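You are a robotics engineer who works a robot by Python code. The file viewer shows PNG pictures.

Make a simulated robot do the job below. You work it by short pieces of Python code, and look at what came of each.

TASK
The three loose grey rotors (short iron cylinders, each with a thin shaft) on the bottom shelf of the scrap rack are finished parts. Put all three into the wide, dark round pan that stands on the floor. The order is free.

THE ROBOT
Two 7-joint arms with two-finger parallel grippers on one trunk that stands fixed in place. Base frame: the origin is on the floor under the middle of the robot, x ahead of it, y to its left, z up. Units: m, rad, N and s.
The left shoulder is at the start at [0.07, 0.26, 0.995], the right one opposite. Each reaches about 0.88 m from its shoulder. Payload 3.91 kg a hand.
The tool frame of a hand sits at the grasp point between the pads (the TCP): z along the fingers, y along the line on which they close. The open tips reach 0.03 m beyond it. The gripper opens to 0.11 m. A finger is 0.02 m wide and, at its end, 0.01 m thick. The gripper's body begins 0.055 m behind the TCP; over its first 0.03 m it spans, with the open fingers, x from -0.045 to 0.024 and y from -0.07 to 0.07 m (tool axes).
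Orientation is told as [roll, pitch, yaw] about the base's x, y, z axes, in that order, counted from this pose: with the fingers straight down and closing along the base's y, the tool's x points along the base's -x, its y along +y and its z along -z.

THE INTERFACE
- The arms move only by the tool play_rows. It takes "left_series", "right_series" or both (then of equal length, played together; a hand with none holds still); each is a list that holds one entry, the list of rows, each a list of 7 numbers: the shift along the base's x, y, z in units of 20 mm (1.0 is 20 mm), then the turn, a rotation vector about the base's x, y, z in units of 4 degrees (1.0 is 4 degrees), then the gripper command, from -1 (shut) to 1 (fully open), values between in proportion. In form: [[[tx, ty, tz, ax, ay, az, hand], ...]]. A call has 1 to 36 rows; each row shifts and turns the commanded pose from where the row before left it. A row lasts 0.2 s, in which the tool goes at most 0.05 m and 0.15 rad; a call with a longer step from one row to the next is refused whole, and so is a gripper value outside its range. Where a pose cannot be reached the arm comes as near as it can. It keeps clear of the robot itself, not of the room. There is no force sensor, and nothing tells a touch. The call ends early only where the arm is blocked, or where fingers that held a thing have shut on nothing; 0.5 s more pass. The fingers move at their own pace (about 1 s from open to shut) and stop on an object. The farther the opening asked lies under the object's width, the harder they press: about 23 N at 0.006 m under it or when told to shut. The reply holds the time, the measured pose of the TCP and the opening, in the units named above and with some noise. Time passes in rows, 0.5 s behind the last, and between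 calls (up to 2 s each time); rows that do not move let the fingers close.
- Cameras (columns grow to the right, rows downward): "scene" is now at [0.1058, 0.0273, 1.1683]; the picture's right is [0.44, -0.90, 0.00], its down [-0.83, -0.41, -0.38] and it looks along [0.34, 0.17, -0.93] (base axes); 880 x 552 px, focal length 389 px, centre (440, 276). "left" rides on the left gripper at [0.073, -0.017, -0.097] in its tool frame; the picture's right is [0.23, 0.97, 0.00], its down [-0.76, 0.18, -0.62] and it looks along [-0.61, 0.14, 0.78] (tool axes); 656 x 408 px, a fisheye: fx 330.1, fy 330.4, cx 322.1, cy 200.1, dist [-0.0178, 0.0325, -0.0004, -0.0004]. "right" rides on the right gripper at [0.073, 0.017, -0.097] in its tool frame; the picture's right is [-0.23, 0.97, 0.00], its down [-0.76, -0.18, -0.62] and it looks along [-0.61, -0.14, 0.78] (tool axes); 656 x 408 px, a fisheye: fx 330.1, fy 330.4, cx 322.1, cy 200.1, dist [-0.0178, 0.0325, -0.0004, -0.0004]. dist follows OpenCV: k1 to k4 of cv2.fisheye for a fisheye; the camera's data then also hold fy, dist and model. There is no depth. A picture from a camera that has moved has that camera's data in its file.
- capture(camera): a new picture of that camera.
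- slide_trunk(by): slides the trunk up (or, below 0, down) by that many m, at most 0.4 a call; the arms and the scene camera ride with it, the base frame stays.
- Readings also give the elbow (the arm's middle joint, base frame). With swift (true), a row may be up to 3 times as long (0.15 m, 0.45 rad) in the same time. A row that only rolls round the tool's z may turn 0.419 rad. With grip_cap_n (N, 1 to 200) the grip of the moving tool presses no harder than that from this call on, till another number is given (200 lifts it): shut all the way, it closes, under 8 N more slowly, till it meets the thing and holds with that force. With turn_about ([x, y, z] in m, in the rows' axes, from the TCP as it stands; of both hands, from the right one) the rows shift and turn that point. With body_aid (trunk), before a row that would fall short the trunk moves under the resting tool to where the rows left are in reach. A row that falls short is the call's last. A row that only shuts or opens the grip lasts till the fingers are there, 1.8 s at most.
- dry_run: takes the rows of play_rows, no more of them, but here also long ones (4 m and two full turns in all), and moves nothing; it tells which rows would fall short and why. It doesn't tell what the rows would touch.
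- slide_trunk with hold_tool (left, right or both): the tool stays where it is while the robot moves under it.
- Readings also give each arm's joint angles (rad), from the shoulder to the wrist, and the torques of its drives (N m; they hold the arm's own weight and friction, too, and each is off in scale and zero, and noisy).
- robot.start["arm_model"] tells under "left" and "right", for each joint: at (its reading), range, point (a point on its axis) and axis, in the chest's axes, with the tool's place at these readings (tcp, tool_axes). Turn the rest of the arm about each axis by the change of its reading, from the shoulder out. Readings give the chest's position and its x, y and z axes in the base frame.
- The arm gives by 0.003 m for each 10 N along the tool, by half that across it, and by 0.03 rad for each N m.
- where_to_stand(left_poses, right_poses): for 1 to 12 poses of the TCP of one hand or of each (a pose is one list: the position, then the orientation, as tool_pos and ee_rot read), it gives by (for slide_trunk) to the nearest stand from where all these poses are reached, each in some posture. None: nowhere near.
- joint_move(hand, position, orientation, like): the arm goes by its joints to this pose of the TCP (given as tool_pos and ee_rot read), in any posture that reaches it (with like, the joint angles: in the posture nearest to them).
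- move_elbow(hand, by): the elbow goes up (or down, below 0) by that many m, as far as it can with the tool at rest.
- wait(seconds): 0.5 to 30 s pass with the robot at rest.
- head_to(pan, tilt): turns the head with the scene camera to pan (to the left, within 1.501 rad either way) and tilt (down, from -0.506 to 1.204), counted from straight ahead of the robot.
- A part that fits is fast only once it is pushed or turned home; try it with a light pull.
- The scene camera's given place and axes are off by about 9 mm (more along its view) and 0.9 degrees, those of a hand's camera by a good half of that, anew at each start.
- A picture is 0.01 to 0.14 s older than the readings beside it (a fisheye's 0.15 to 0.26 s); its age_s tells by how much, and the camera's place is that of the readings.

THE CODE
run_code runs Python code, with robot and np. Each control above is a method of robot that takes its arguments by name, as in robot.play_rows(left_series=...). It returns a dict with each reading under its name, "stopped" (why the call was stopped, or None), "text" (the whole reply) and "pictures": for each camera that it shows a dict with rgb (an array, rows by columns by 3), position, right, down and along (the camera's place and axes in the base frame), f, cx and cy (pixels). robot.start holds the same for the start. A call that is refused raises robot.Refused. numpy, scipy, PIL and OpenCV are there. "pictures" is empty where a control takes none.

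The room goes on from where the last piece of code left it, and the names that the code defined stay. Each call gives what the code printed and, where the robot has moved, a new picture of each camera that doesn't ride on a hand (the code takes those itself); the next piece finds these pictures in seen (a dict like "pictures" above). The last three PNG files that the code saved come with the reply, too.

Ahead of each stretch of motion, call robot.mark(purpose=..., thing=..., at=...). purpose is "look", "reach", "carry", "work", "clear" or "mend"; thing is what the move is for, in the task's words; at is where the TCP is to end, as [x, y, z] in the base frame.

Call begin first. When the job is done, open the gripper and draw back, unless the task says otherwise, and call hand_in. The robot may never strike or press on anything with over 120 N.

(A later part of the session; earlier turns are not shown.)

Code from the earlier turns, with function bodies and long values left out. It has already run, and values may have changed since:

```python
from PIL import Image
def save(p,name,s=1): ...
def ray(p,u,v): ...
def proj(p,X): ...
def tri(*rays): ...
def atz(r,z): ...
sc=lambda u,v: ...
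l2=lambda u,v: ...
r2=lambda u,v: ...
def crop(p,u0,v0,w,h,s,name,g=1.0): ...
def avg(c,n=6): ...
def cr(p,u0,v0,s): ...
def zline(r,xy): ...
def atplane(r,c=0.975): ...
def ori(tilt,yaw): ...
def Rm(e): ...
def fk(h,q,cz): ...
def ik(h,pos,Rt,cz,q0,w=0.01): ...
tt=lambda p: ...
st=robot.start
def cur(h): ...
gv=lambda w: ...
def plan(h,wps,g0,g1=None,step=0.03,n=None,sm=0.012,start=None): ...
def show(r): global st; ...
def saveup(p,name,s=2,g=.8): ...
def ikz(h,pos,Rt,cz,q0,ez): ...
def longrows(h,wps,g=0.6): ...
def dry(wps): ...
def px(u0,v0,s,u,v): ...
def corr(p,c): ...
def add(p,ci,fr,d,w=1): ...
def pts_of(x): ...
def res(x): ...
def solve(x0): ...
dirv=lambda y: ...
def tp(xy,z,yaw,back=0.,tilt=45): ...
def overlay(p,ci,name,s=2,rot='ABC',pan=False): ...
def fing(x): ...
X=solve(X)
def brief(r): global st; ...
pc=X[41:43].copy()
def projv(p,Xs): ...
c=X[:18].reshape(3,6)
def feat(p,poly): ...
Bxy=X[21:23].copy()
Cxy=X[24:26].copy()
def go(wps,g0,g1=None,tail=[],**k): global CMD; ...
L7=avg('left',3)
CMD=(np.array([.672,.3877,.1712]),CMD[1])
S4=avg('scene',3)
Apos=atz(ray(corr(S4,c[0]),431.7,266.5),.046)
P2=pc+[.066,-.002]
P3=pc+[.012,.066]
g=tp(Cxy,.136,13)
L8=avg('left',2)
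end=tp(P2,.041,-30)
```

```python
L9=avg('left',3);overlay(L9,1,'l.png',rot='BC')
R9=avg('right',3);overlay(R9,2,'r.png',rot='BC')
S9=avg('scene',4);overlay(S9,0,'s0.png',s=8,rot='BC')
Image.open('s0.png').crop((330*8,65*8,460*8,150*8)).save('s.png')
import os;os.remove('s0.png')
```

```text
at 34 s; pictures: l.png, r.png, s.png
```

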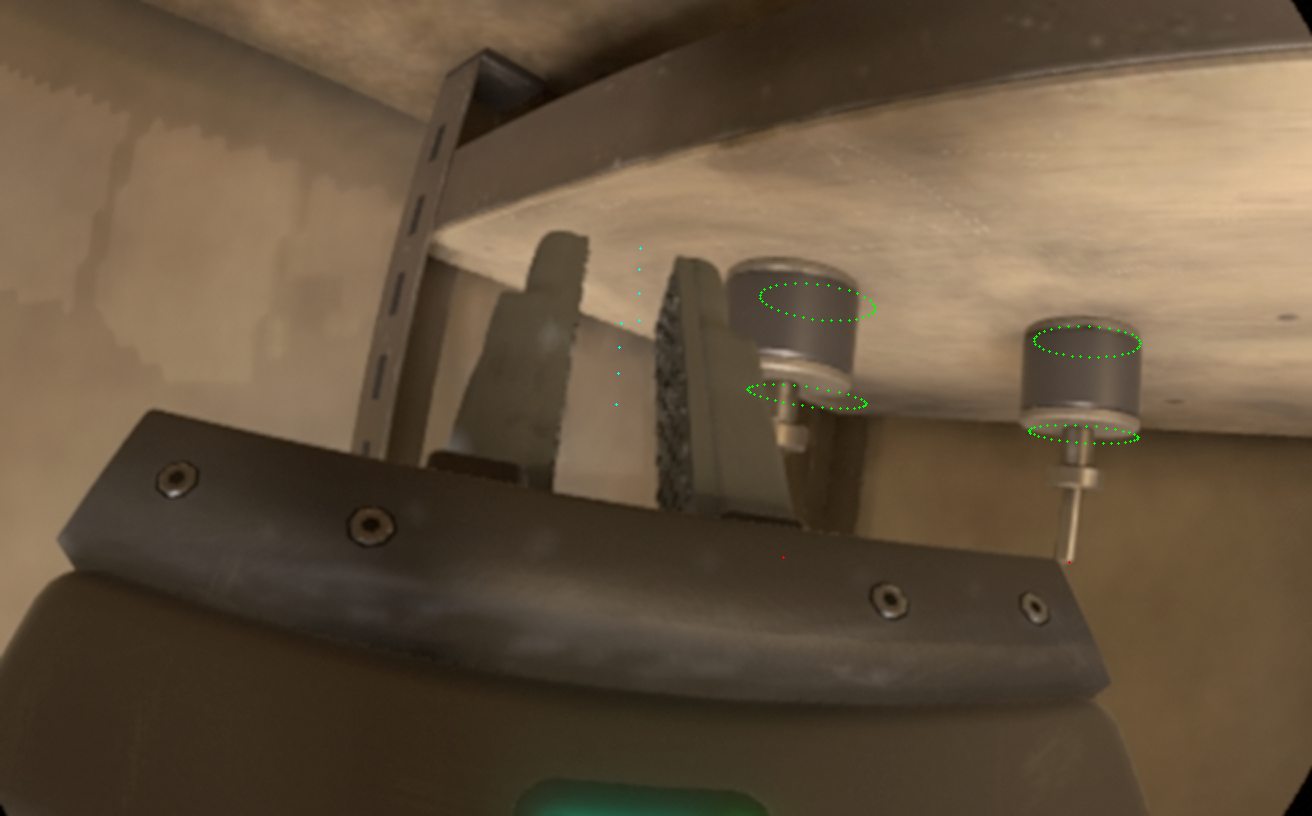

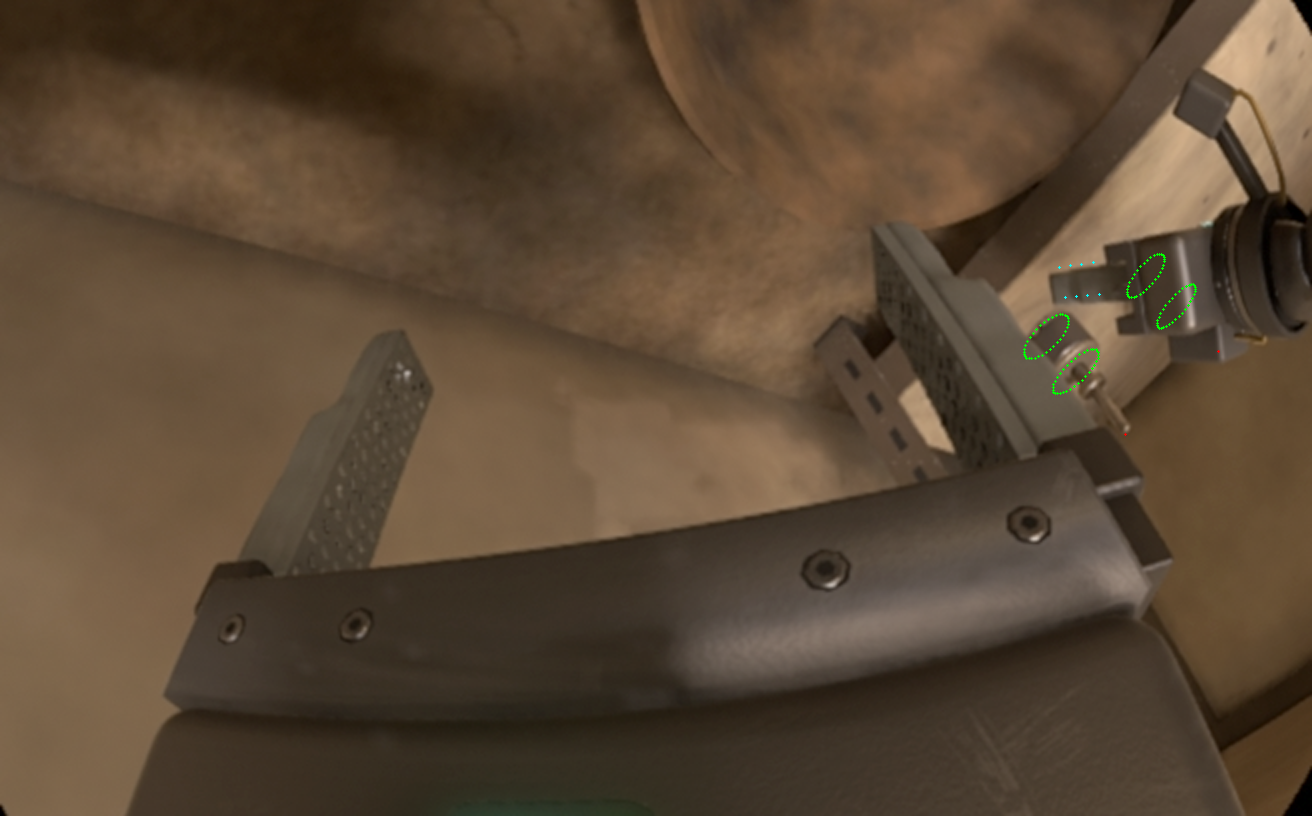

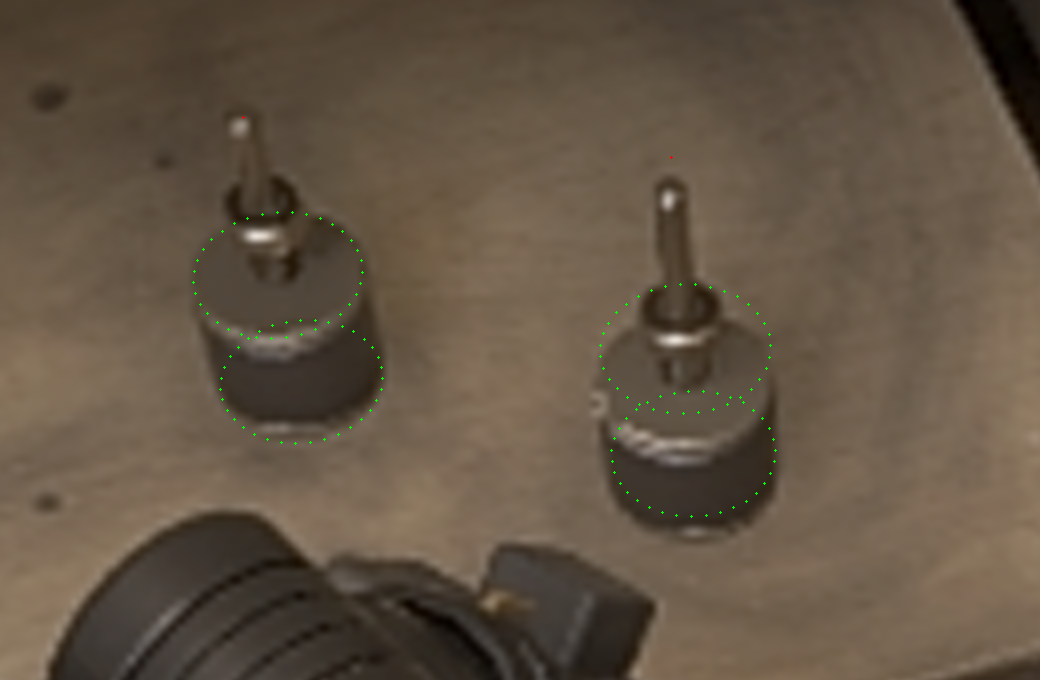

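```python
S9=avg('scene',3)
Cn=atz(ray(corr(S9,c[0]),*px(330,65,8,670,187)),X[26]);print(Cn,atz(ray(corr(S9,c[0]),*px(330,65,8,686,378)),X[27]))
X[24:26]=Cn[:2];Cxy=Cn[:2].copy()
CMD=cur('left')
robot.mark(purpose='mend',thing='second rotor',at=tp(Cxy,.133,13,-.004)[:3])
rows=plan('left',[tp(Cxy,.155,13,.055)],-1,gv(.09),start=CMD,n=7)
for i,r_w in enumerate(rows): r_w[6]=gv(min(.09,.03*(i+1)))
brief(robot.play_rows(left_series=[rows]))
w=np.array(tp(Cxy,.155,13,.055));CMD=(w[:3],w[3:]);print(w)
L10=avg('left',3);overlay(L10,1,'l.png',rot='BC')
R10=avg('right',3);overlay(R10,2,'r.png',rot='C')
```

```text
[0.7337 0.3988 0.2103] [0.7333 0.3981 0.1409]
stopped None
t: 36.2
left_tool_pos: [0.6739, 0.386, 0.1543]
left_ee_rot: [-0.002, -0.787, 0.231]
left_gripper_width: 0.0899
left_joint angles: [0.379, 0.157, 0.031, 1.108, 0.005, -0.719, 0.192]
left_joint torques: [16.94, 4.23, 1.79, 8.82, 0.29, 0.74, -0.01]
left_elbow: [0.2353, 0.3188, 0.341]
left joints allow a turn about the tool's z of: [5.585, -5.411]
chest position: [0.002, 0.0004, 0.6771]
[ 0.6723  0.3846  0.155   0.     -0.7854  0.2269]
at 36 s; pictures: scene, l.png, r.png
```

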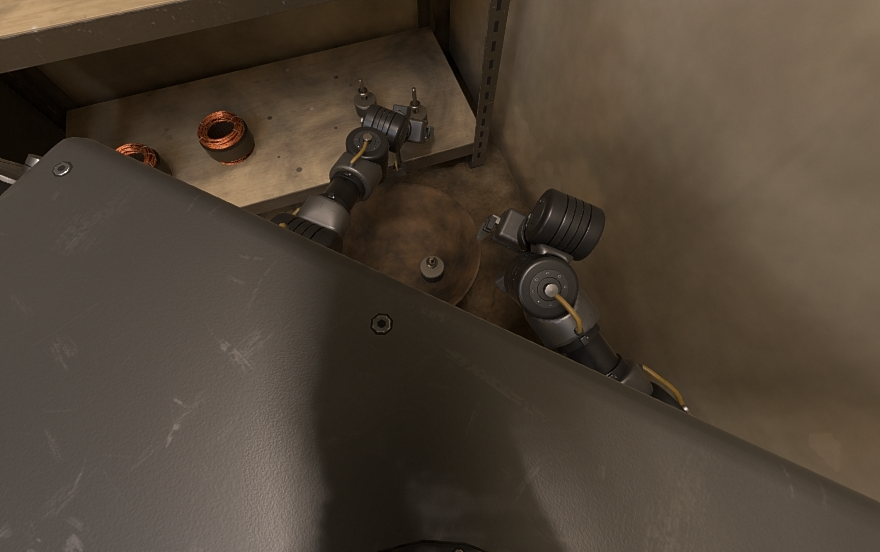

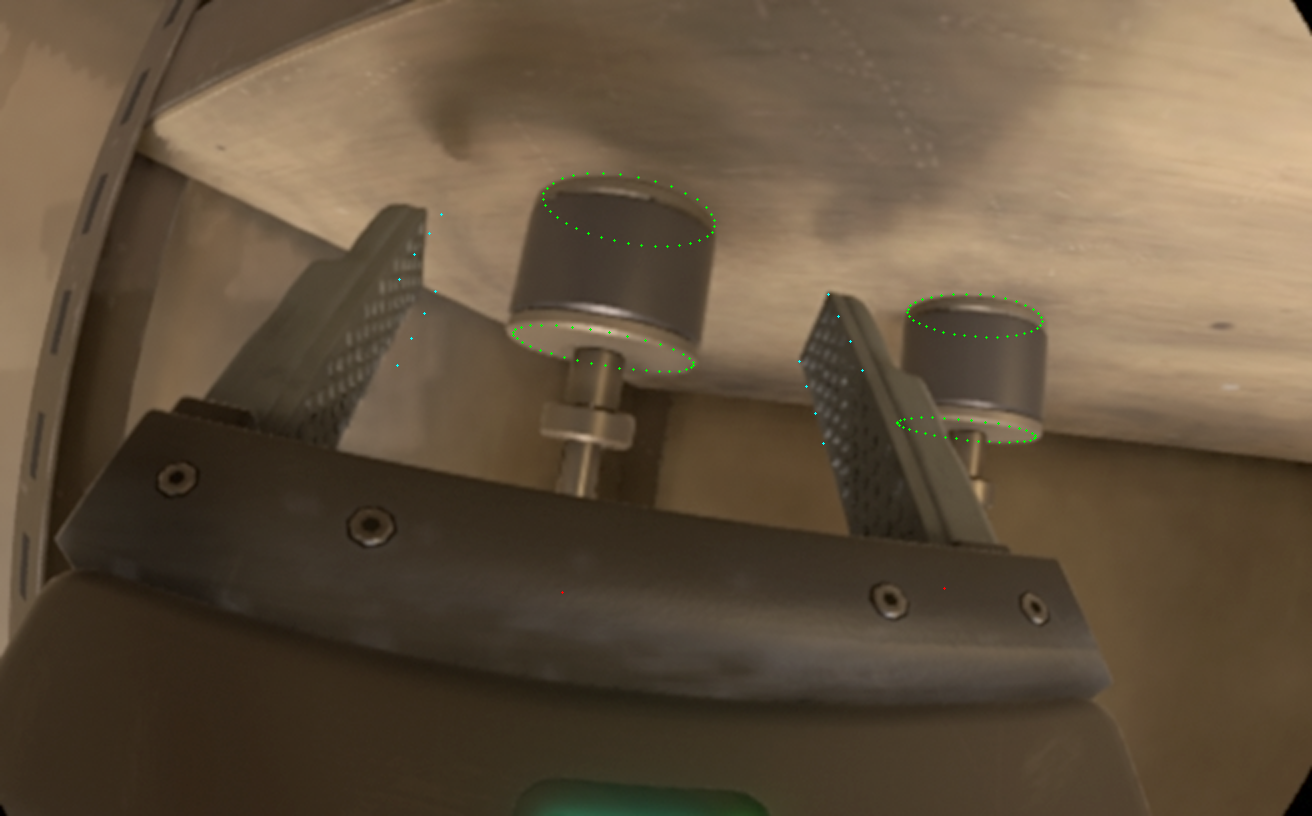

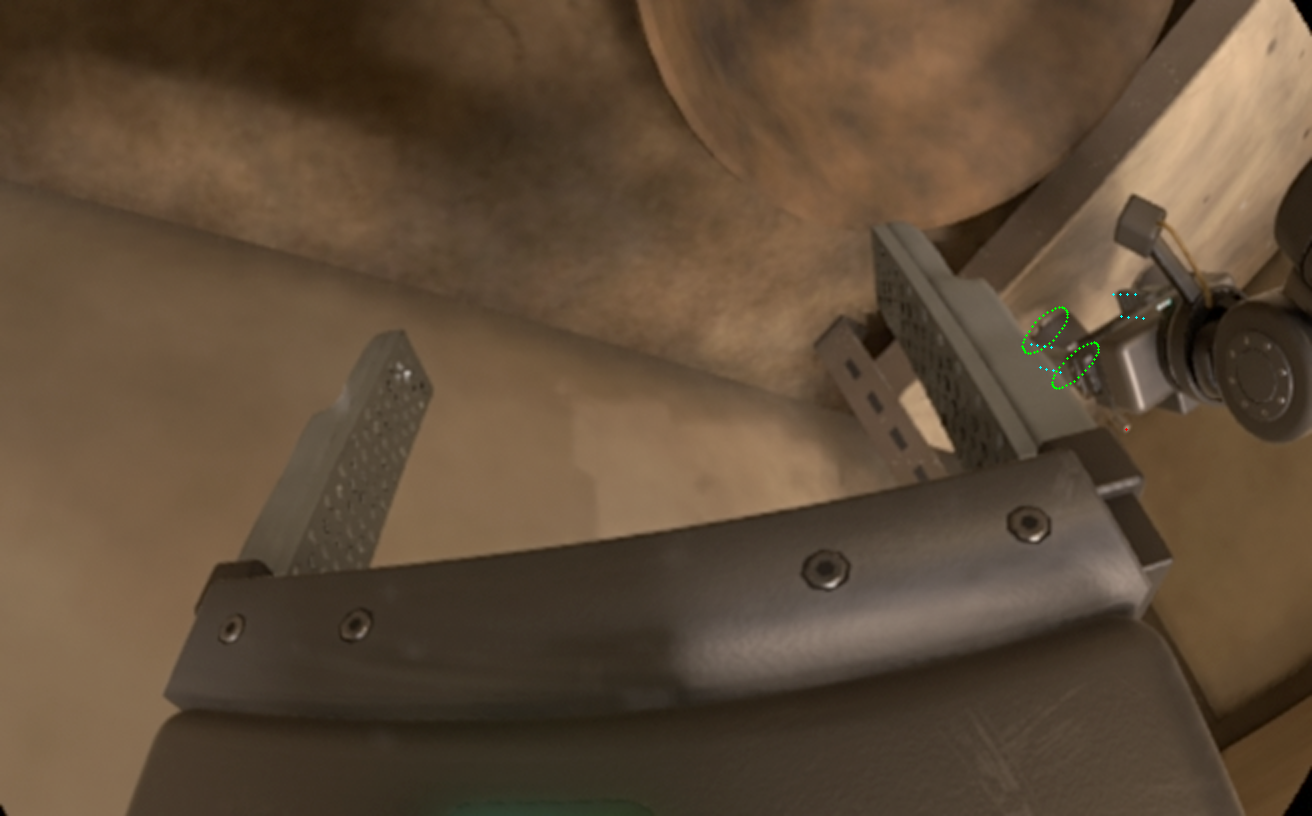

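```python
g=tp(Cxy,.1325,13,-.003)
go([g],gv(.09),step=.025,tail=[[0,0,0,0,0,0,-1]]*2)
L11=avg('left',2);overlay(L11,1,'l0.png',rot='C')
robot.mark(purpose='carry',thing='second rotor',at=tp(P2,.038,-30,-.003)[:3])
go([tp(Cxy,.158,13,-.001)],-1,n=4)
L12=avg('left',2);overlay(L12,1,'l.png',rot='C')
```

```text
stopped None
t: 38.9
left_tool_pos: [0.7302, 0.3981, 0.1323]
left_ee_rot: [-0.002, -0.787, 0.231]
left_gripper_width: 0.0556
left_joint angles: [0.649, 0.162, 0.012, 0.571, -0.002, -0.447, 0.173]
left_joint torques: [21.22, 4.25, 1.8, 8.13, 0.15, 0.58, -0.07]
left_elbow: [0.3208, 0.3227, 0.3995]
left joints allow a turn about the tool's z of: [5.585, -5.411]
chest position: [0.002, 0.0004, 0.6771]
aim [ 0.7288  0.3977  0.1325  0.     -0.7854  0.2269] 8
stopped None
t: 40.5
left_tool_pos: [0.7253, 0.3982, 0.1574]
left_ee_rot: [-0.002, -0.781, 0.231]
left_gripper_width: 0.0556
left_joint angles: [0.583, 0.168, 0.023, 0.78, -0.009, -0.593, 0.178]
left_joint torques: [26.64, 5.41, 1.77, 11.56, 0.33, 1.51, -0.07]
left_elbow: [0.2997, 0.325, 0.3828]
left joints allow a turn about the tool's z of: [5.585, -5.411]
chest position: [0.0025, 0.0007, 0.6771]
aim [ 0.7269  0.3972  0.158   0.     -0.7854  0.2269] 4
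at 41 s; pictures: scene, l0.png, l.png
```

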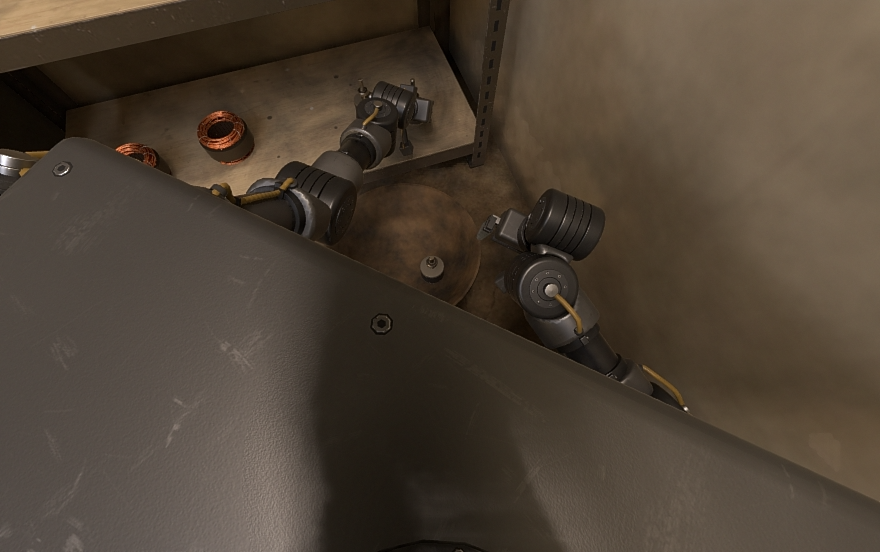

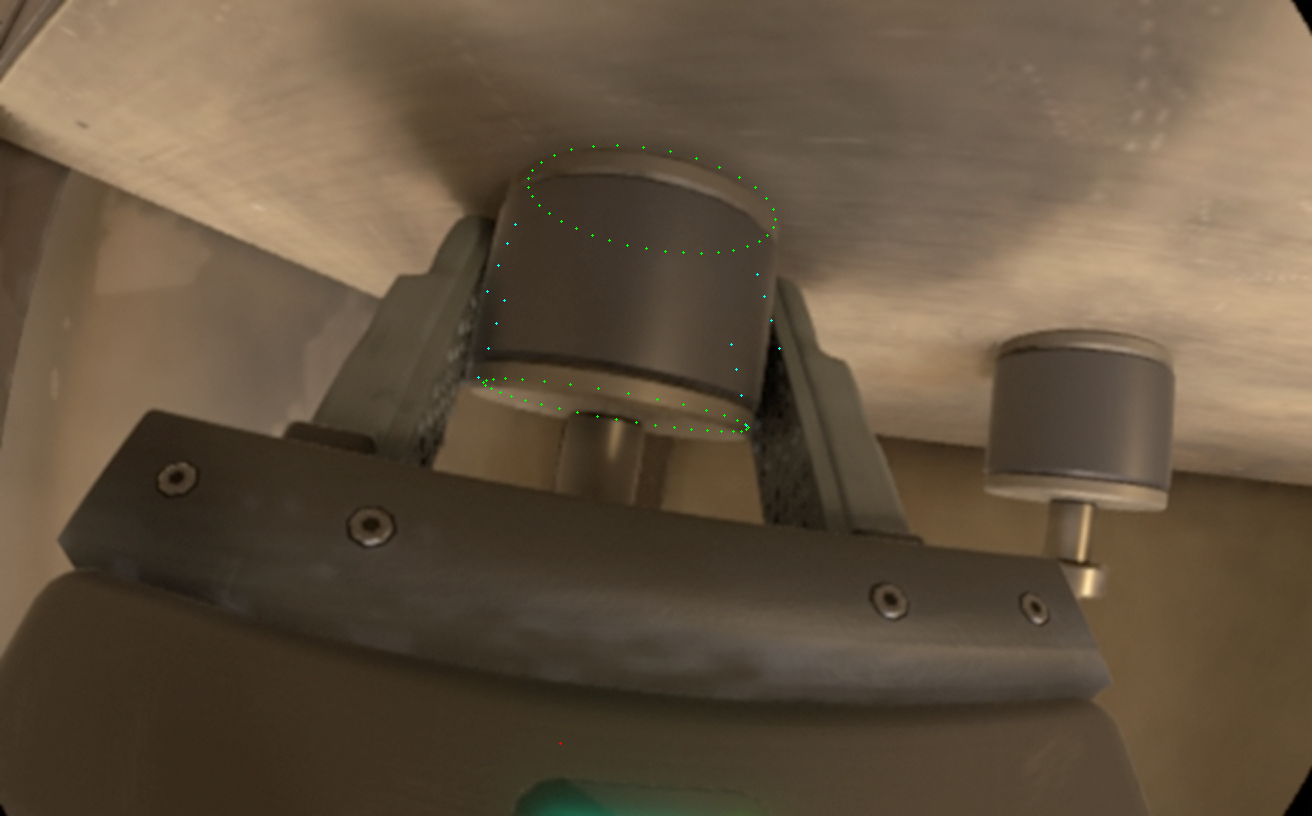

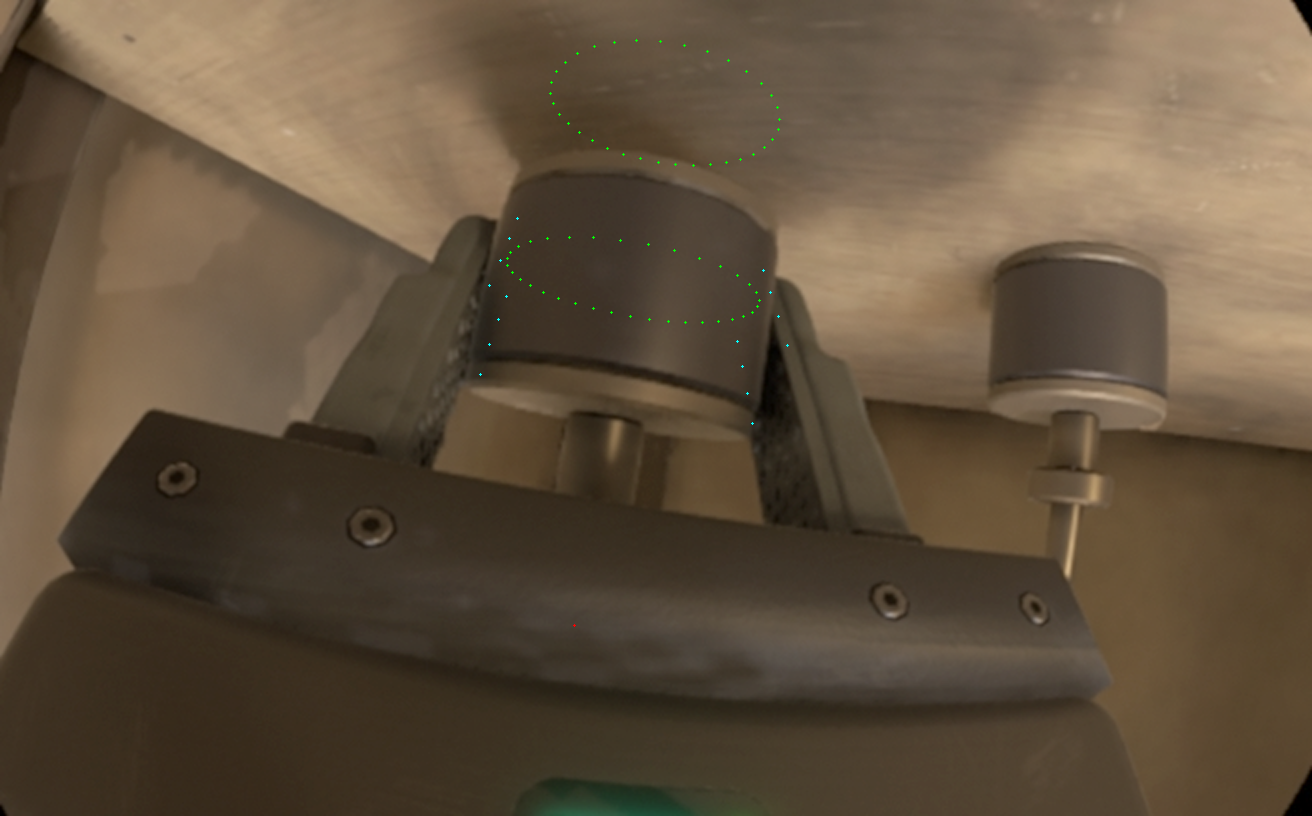

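```python
end=tp(P2,.038,-30,-.003)
robot.mark(purpose='carry',thing='second rotor',at=end[:3])
go([tp(P2+[.02,.01],.158,-28,-.003),tp(P2,.105,-30,-.003),end],-1,step=.023)
L13=avg('left',2);overlay(L13,1,'l.png',rot='',pan=True)
R13=avg('right',2);overlay(R13,2,'r.png',rot='B',pan=True)
```

```text
stopped None
t: 44.9
left_tool_pos: [0.4711, 0.2683, 0.0372]
left_ee_rot: [-0.005, -0.783, -0.521]
left_gripper_width: 0.0556
left_joint angles: [-0.044, 0.19, 0.084, 1.265, -0.613, -0.405, -0.035]
left_joint torques: [10.65, 3.93, 2.94, 10.81, -0.15, 1.53, -0.01]
left_elbow: [0.0837, 0.3347, 0.3053]
left joints allow a turn about the tool's z of: [4.538, 0.0]
chest position: [0.0023, 0.0006, 0.6768]
aim [ 0.4703  0.2683  0.038   0.     -0.7854 -0.5236] 20
at 45 s; pictures: scene, l.png, r.png
```

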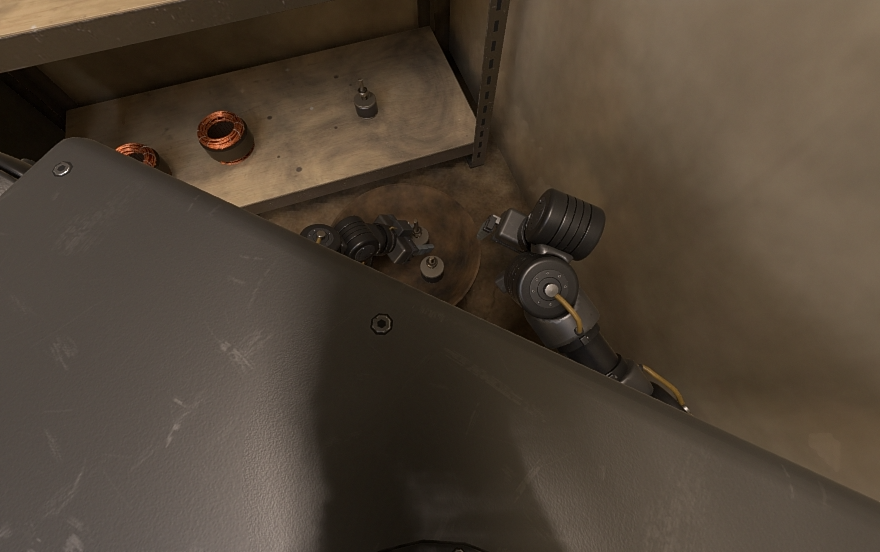

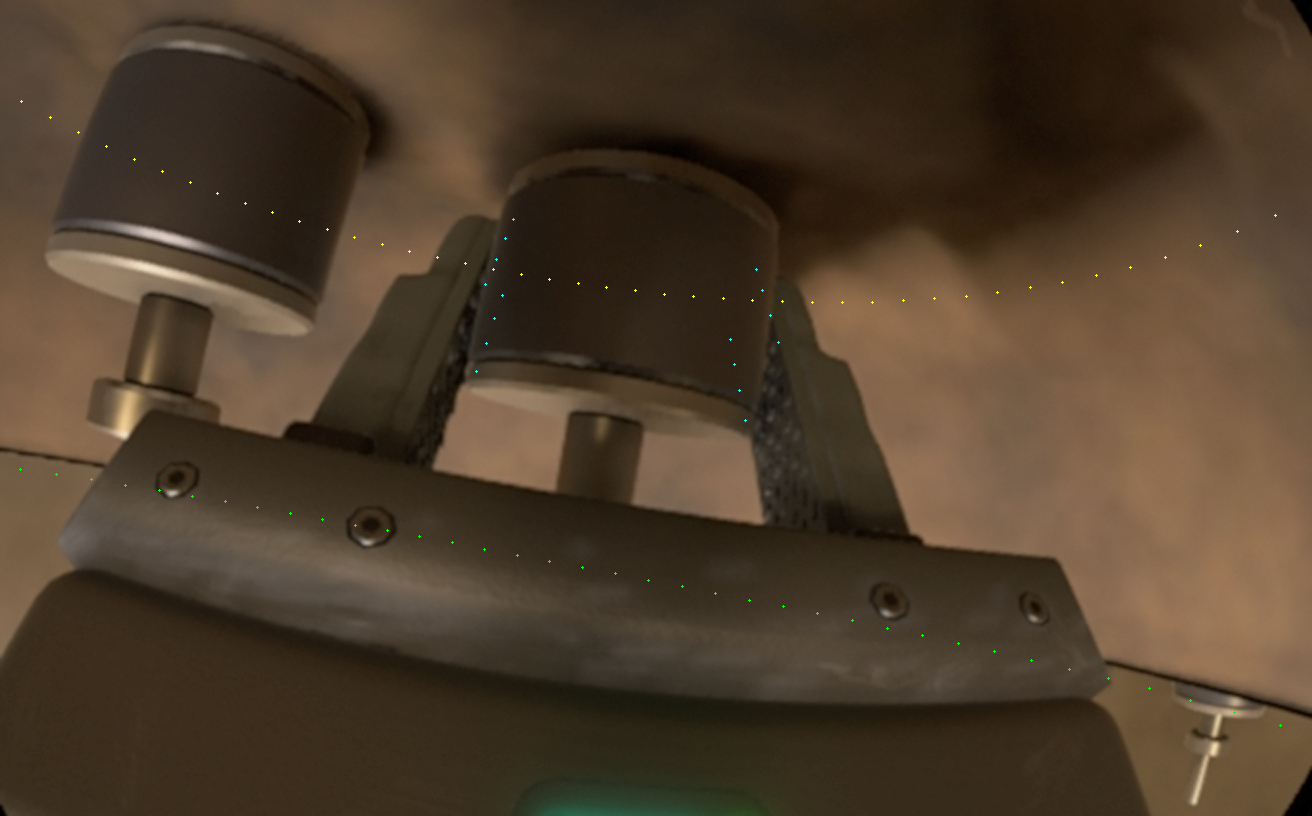

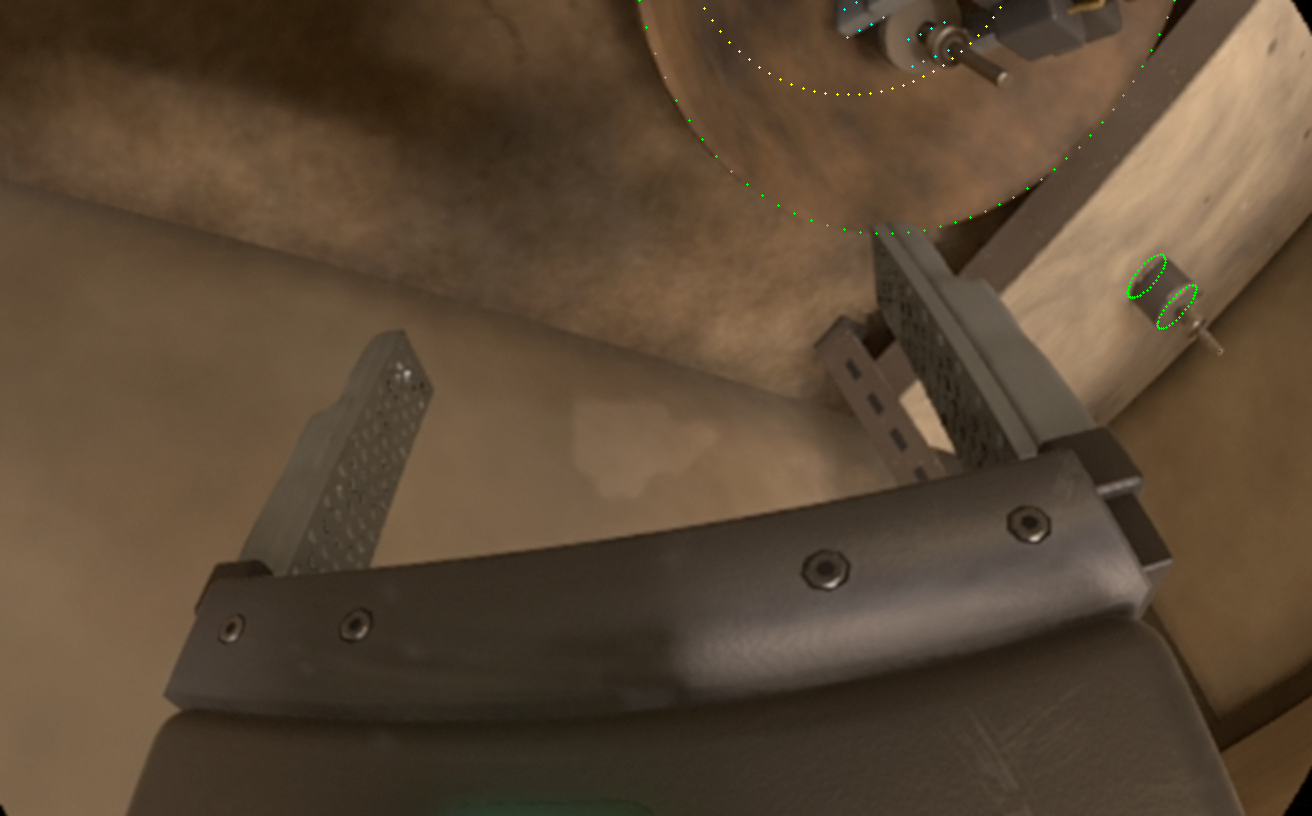

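```python
brief(robot.play_rows(left_series=[[[0,0,-.075,0,0,0,-1],[0,0,0,0,0,0,gv(.07)]]]))
CMD=(CMD[0]-[0,0,.0015],CMD[1])
L14=avg('left',2);overlay(L14,1,'l0.png',rot='')
up=tp(P2,.15,-28,.008)
robot.mark(purpose='clear',thing='second rotor',at=up[:3])
go([up],gv(.07),gv(.074),n=6)
robot.mark(purpose='reach',thing='third rotor',at=tp(Bxy,.1325,24,-.003)[:3])
go([[.49,.32,.168]+ori(45,-18),tp(Bxy,.158,24,.055)],gv(.074),gv(.09),step=.035)
L15=avg('left',3);overlay(L15,1,'l.png',rot='B')
```

```text
stopped None
t: 46.2
left_tool_pos: [0.4717, 0.2687, 0.0382]
left_ee_rot: [-0.001, -0.787, -0.522]
left_gripper_width: 0.0697
left_joint angles: [-0.042, 0.19, 0.082, 1.258, -0.609, -0.396, -0.04]
left_joint torques: [7.6, 4.8, 2.21, 7.5, -0.13, 0.7, -0.08]
left_elbow: [0.0837, 0.3347, 0.3053]
left joints allow a turn about the tool's z of: [4.538, 0.0]
chest position: [0.002, 0.0004, 0.6768]
stopped None
t: 47.9
left_tool_pos: [0.4598, 0.2743, 0.1501]
left_ee_rot: [0.0, -0.782, -0.492]
left_gripper_width: 0.0723
left_joint angles: [-0.134, 0.237, 0.155, 1.74, -0.824, -0.672, 0.318]
left_joint torques: [6.67, 5.75, 3.22, 7.74, 0.27, 0.7, -0.06]
left_elbow: [0.0532, 0.3523, 0.3067]
left joints allow a turn about the tool's z of: [3.84, -0.175]
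chest position: [0.002, 0.0004, 0.6768]
aim [ 0.4606  0.2733  0.15    0.     -0.7854 -0.4887] 6
stopped None
t: 50.9
left_tool_pos: [0.6582, 0.5076, 0.1589]
left_ee_rot: [-0.003, -0.785, 0.422]
left_gripper_width: 0.0907
left_joint angles: [0.41, 0.265, 0.164, 1.009, -0.016, -0.689, 0.246]
left_joint torques: [17.05, 7.52, 2.13, 8.55, 0.34, 0.65, -0.09]
left_elbow: [0.2444, 0.3632, 0.3571]
left joints allow a turn about the tool's z of: [5.585, -5.411]
chest position: [0.002, 0.0004, 0.6769]
aim [ 0.6579  0.5053  0.158   0.     -0.7854  0.4189] 12
at 51 s; pictures: scene, l0.png, l.png
```

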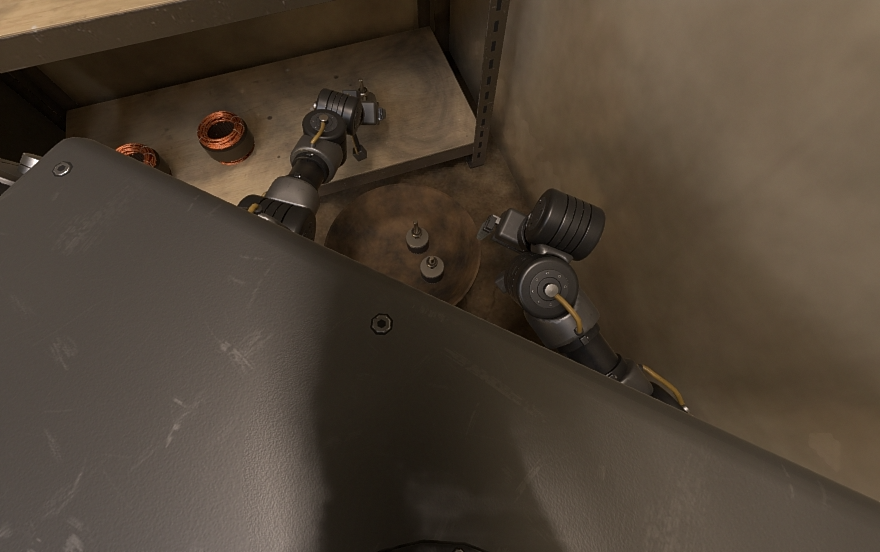

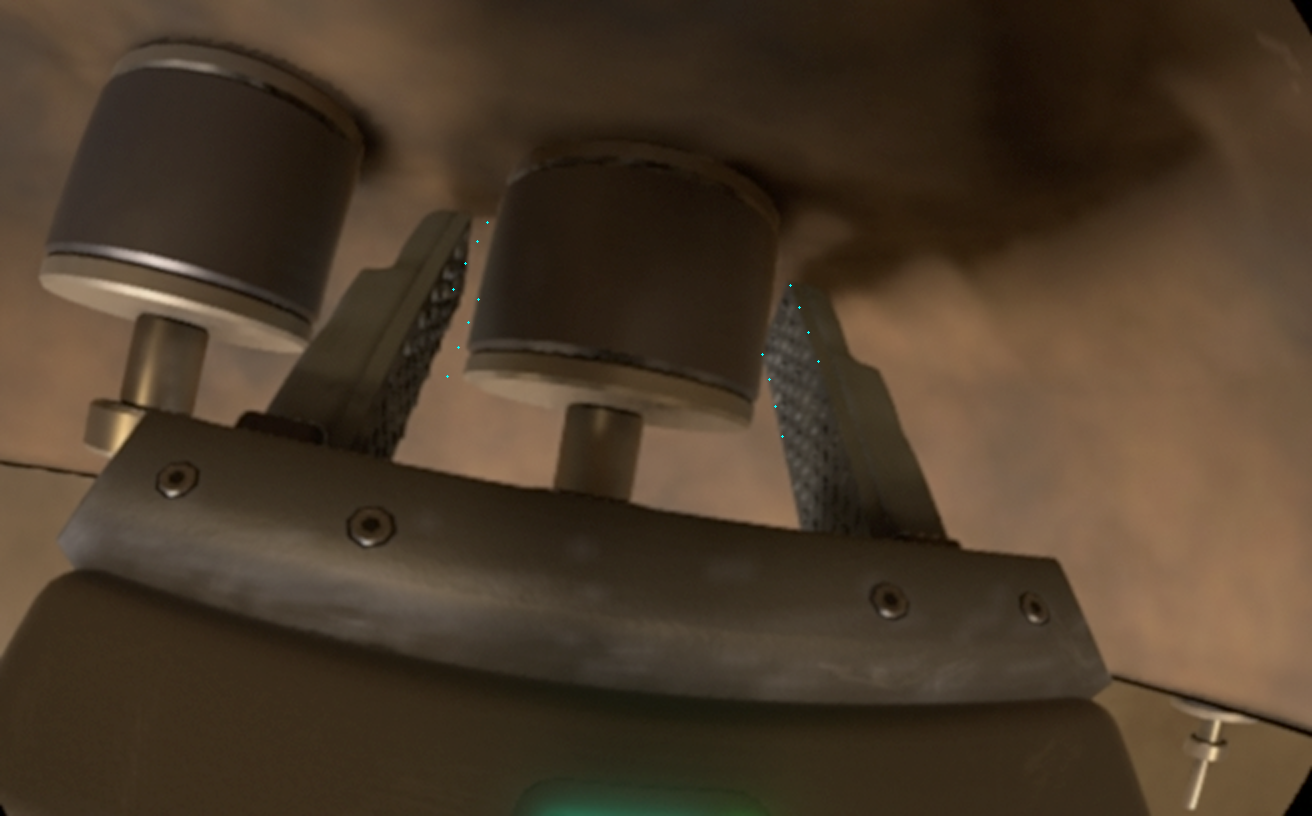

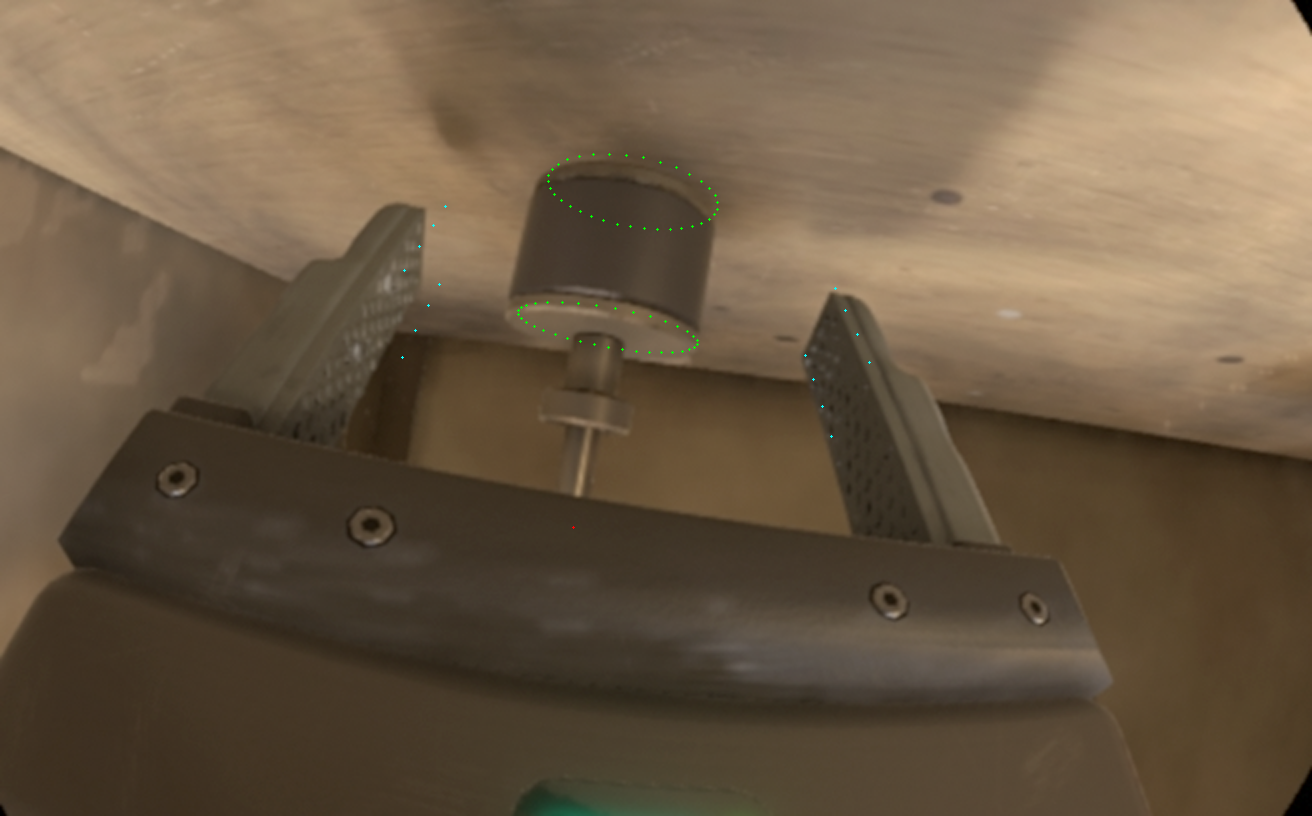

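```python
S5=avg('scene',3)
Cp=atz(ray(corr(S5,c[0]),417.5,238),.046);print('C in pan',Cp[:2]-pc)
g=tp(Bxy+[0,-.001],.1325,24,-.003)
P3=pc+[.013,.063]
dry([g,tp(Bxy,.158,24),tp(P3+[.02,.015],.158,24),tp(P3,.1,24,-.003),tp(P3,.0355,24,-.003)])
go([g],gv(.09),step=.025,tail=[[0,0,0,0,0,0,-1]]*2)
L16=avg('left',2);overlay(L16,1,'l0.png',rot='B')
robot.mark(purpose='carry',thing='third rotor',at=tp(P3,.036,24,-.003)[:3])
go([tp(Bxy+[0,-.001],.158,24,-.001)],-1,n=4)
L17=avg('left',2);overlay(L17,1,'l.png',rot='')
```

```text
C in pan [ 0.062  -0.0052]
left hand would fall short: row 1 (row 1: the arm is stretched; short by 0.003 m and 0.0 rad; another posture of the arm reaches the last pose; with body_aid the robot looks for a place from which the rows are in reach)
Traceback (most recent call last):
  File "code34", line 7, in <module>
    go([g],gv(.09),step=.025,tail=[[0,0,0,0,0,0,-1]]*2)
    ~~^^^^^^^^^^^^^^^^^^^^^^^^^^^^^^^^^^^^^^^^^^^^^^^^^
  File "code25", line 7, in go
    if not t_.startswith('every'): raise RuntimeError(t_)
                                   ^^^^^^^^^^^^^^^^^^^^^^
RuntimeError: left hand would fall short: row 6 (row 6: the arm is stretched; short by 0.004 m and 0.0 rad; the last pose is in reach with the trunk moved by -0.1 m; with body_aid the robot looks for a place from which the rows are in reach)
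at 51 s; pictures: scene
```

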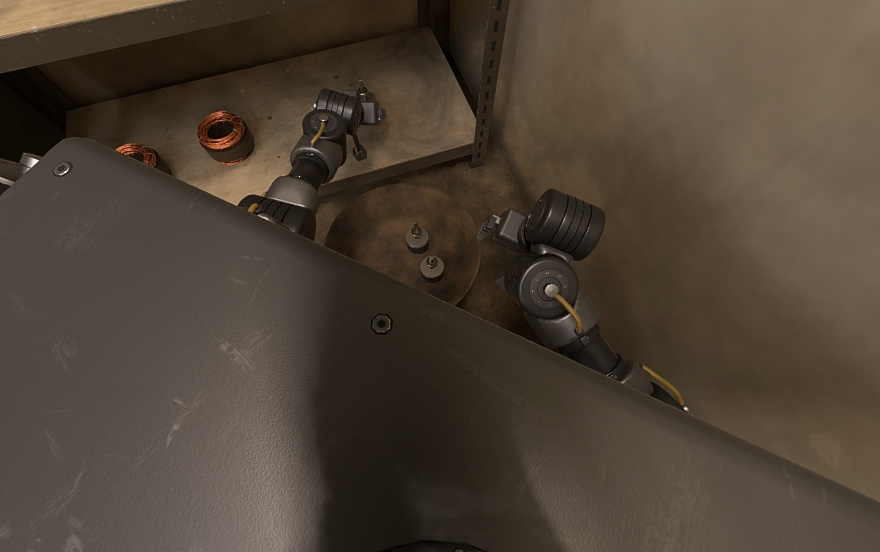

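```python
for dz in (.008,.012):
    g2=list(g);g2[2]+=dz;print(dz,robot.dry_run(left_series=[plan('left',[g2],gv(.09),start=CMD)])['text'])
robot.mark(purpose='reach',thing='third rotor',at=g[:3])
z0=st['chest position'][2]
brief(robot.slide_trunk(by=-0.011));print(st['right_elbow'],st['right_joint torques'])
CMD=(CMD[0]+[0,0.001,st['chest position'][2]-z0],CMD[1])
dry([g,tp(Bxy,.158,24),tp(P3+[.02,.015],.158,24),tp(P3,.1,24,-.003),tp(P3,.0355,24,-.003)])
dry([g,tp(Bxy,.158,24),tp(P3+[.02,.015],.158,18),tp(P3,.1,18,-.003),tp(P3,.0355,18,-.003)])
```

```text
0.008 every row is in reach
0.012 every row is in reach
stopped None
t: 51.9
left_tool_pos: [0.6565, 0.5058, 0.1476]
left_ee_rot: [-0.003, -0.785, 0.42]
left_gripper_width: 0.0907
left_joint angles: [0.408, 0.26, 0.175, 1.011, -0.014, -0.689, 0.232]
left_joint torques: [17.82, 7.26, 1.95, 7.88, 0.32, 0.7, -0.06]
left_elbow: [0.2412, 0.3623, 0.3436]
chest position: [0.0014, 0.0012, 0.666]
[0.2181, -0.2114, 0.3211] [11.03, -7.66, 3.04, 5.74, -0.24, 0.37, -0.1]
every row is in reach
every row is in reach
at 52 s; pictures: scene
```

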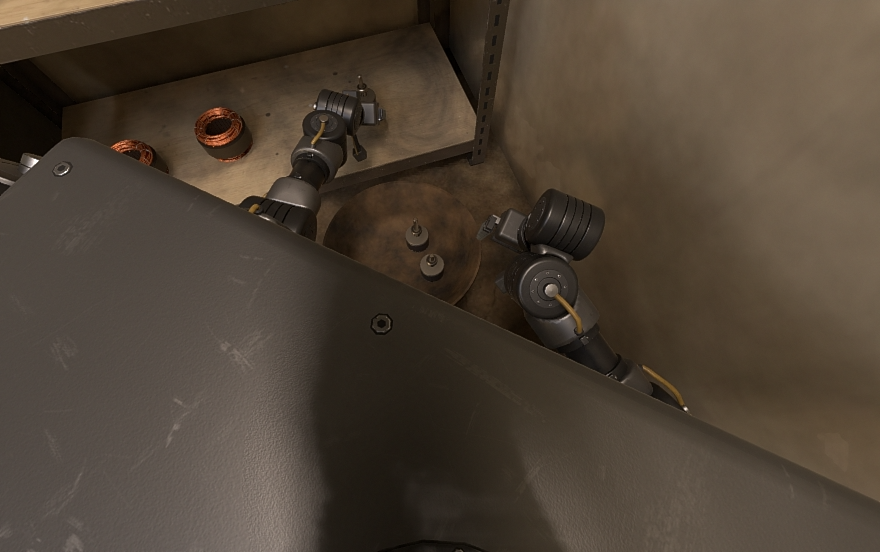

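```python
g=tp(Bxy,.1325,24,-.003)
go([g],gv(.09),step=.025,tail=[[0,0,0,0,0,0,-1]]*2)
L16=avg('left',2);overlay(L16,1,'l0.png',rot='B')
assert .05<st['left_gripper_width']<.06
robot.mark(purpose='carry',thing='third rotor',at=tp(P3,.036,24,-.003)[:3])
go([tp(Bxy,.158,24,-.001)],-1,n=4)
L17=avg('left',2);overlay(L17,1,'l.png',rot='')
```

```text
stopped None
t: 54.5
left_tool_pos: [0.7101, 0.5293, 0.1316]
left_ee_rot: [-0.002, -0.783, 0.42]
left_gripper_width: 0.0557
left_joint angles: [0.74, 0.302, 0.124, 0.367, -0.012, -0.367, 0.187]
left_joint torques: [23.6, 7.46, 1.4, 7.87, 0.1, 0.86, -0.05]
left_elbow: [0.3379, 0.3737, 0.4184]
left joints allow a turn about the tool's z of: [5.76, -5.236]
chest position: [0.0016, 0.0013, 0.666]
aim [ 0.7109  0.5289  0.1325  0.     -0.7854  0.4189] 8
stopped None
t: 55.7
left_tool_pos: [0.7081, 0.5268, 0.1564]
left_ee_rot: [-0.001, -0.78, 0.421]
left_gripper_width: 0.0557
left_joint angles: [0.637, 0.297, 0.145, 0.654, -0.023, -0.559, 0.204]
left_joint torques: [26.29, 9.54, 1.66, 10.97, 0.56, 1.64, -0.1]
left_elbow: [0.31, 0.3758, 0.3913]
left joints allow a turn about the tool's z of: [5.585, -5.411]
chest position: [0.0019, 0.0015, 0.666]
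aim [ 0.7091  0.5281  0.158   0.     -0.7854  0.4189] 4
at 56 s; pictures: scene, l0.png, l.png
```

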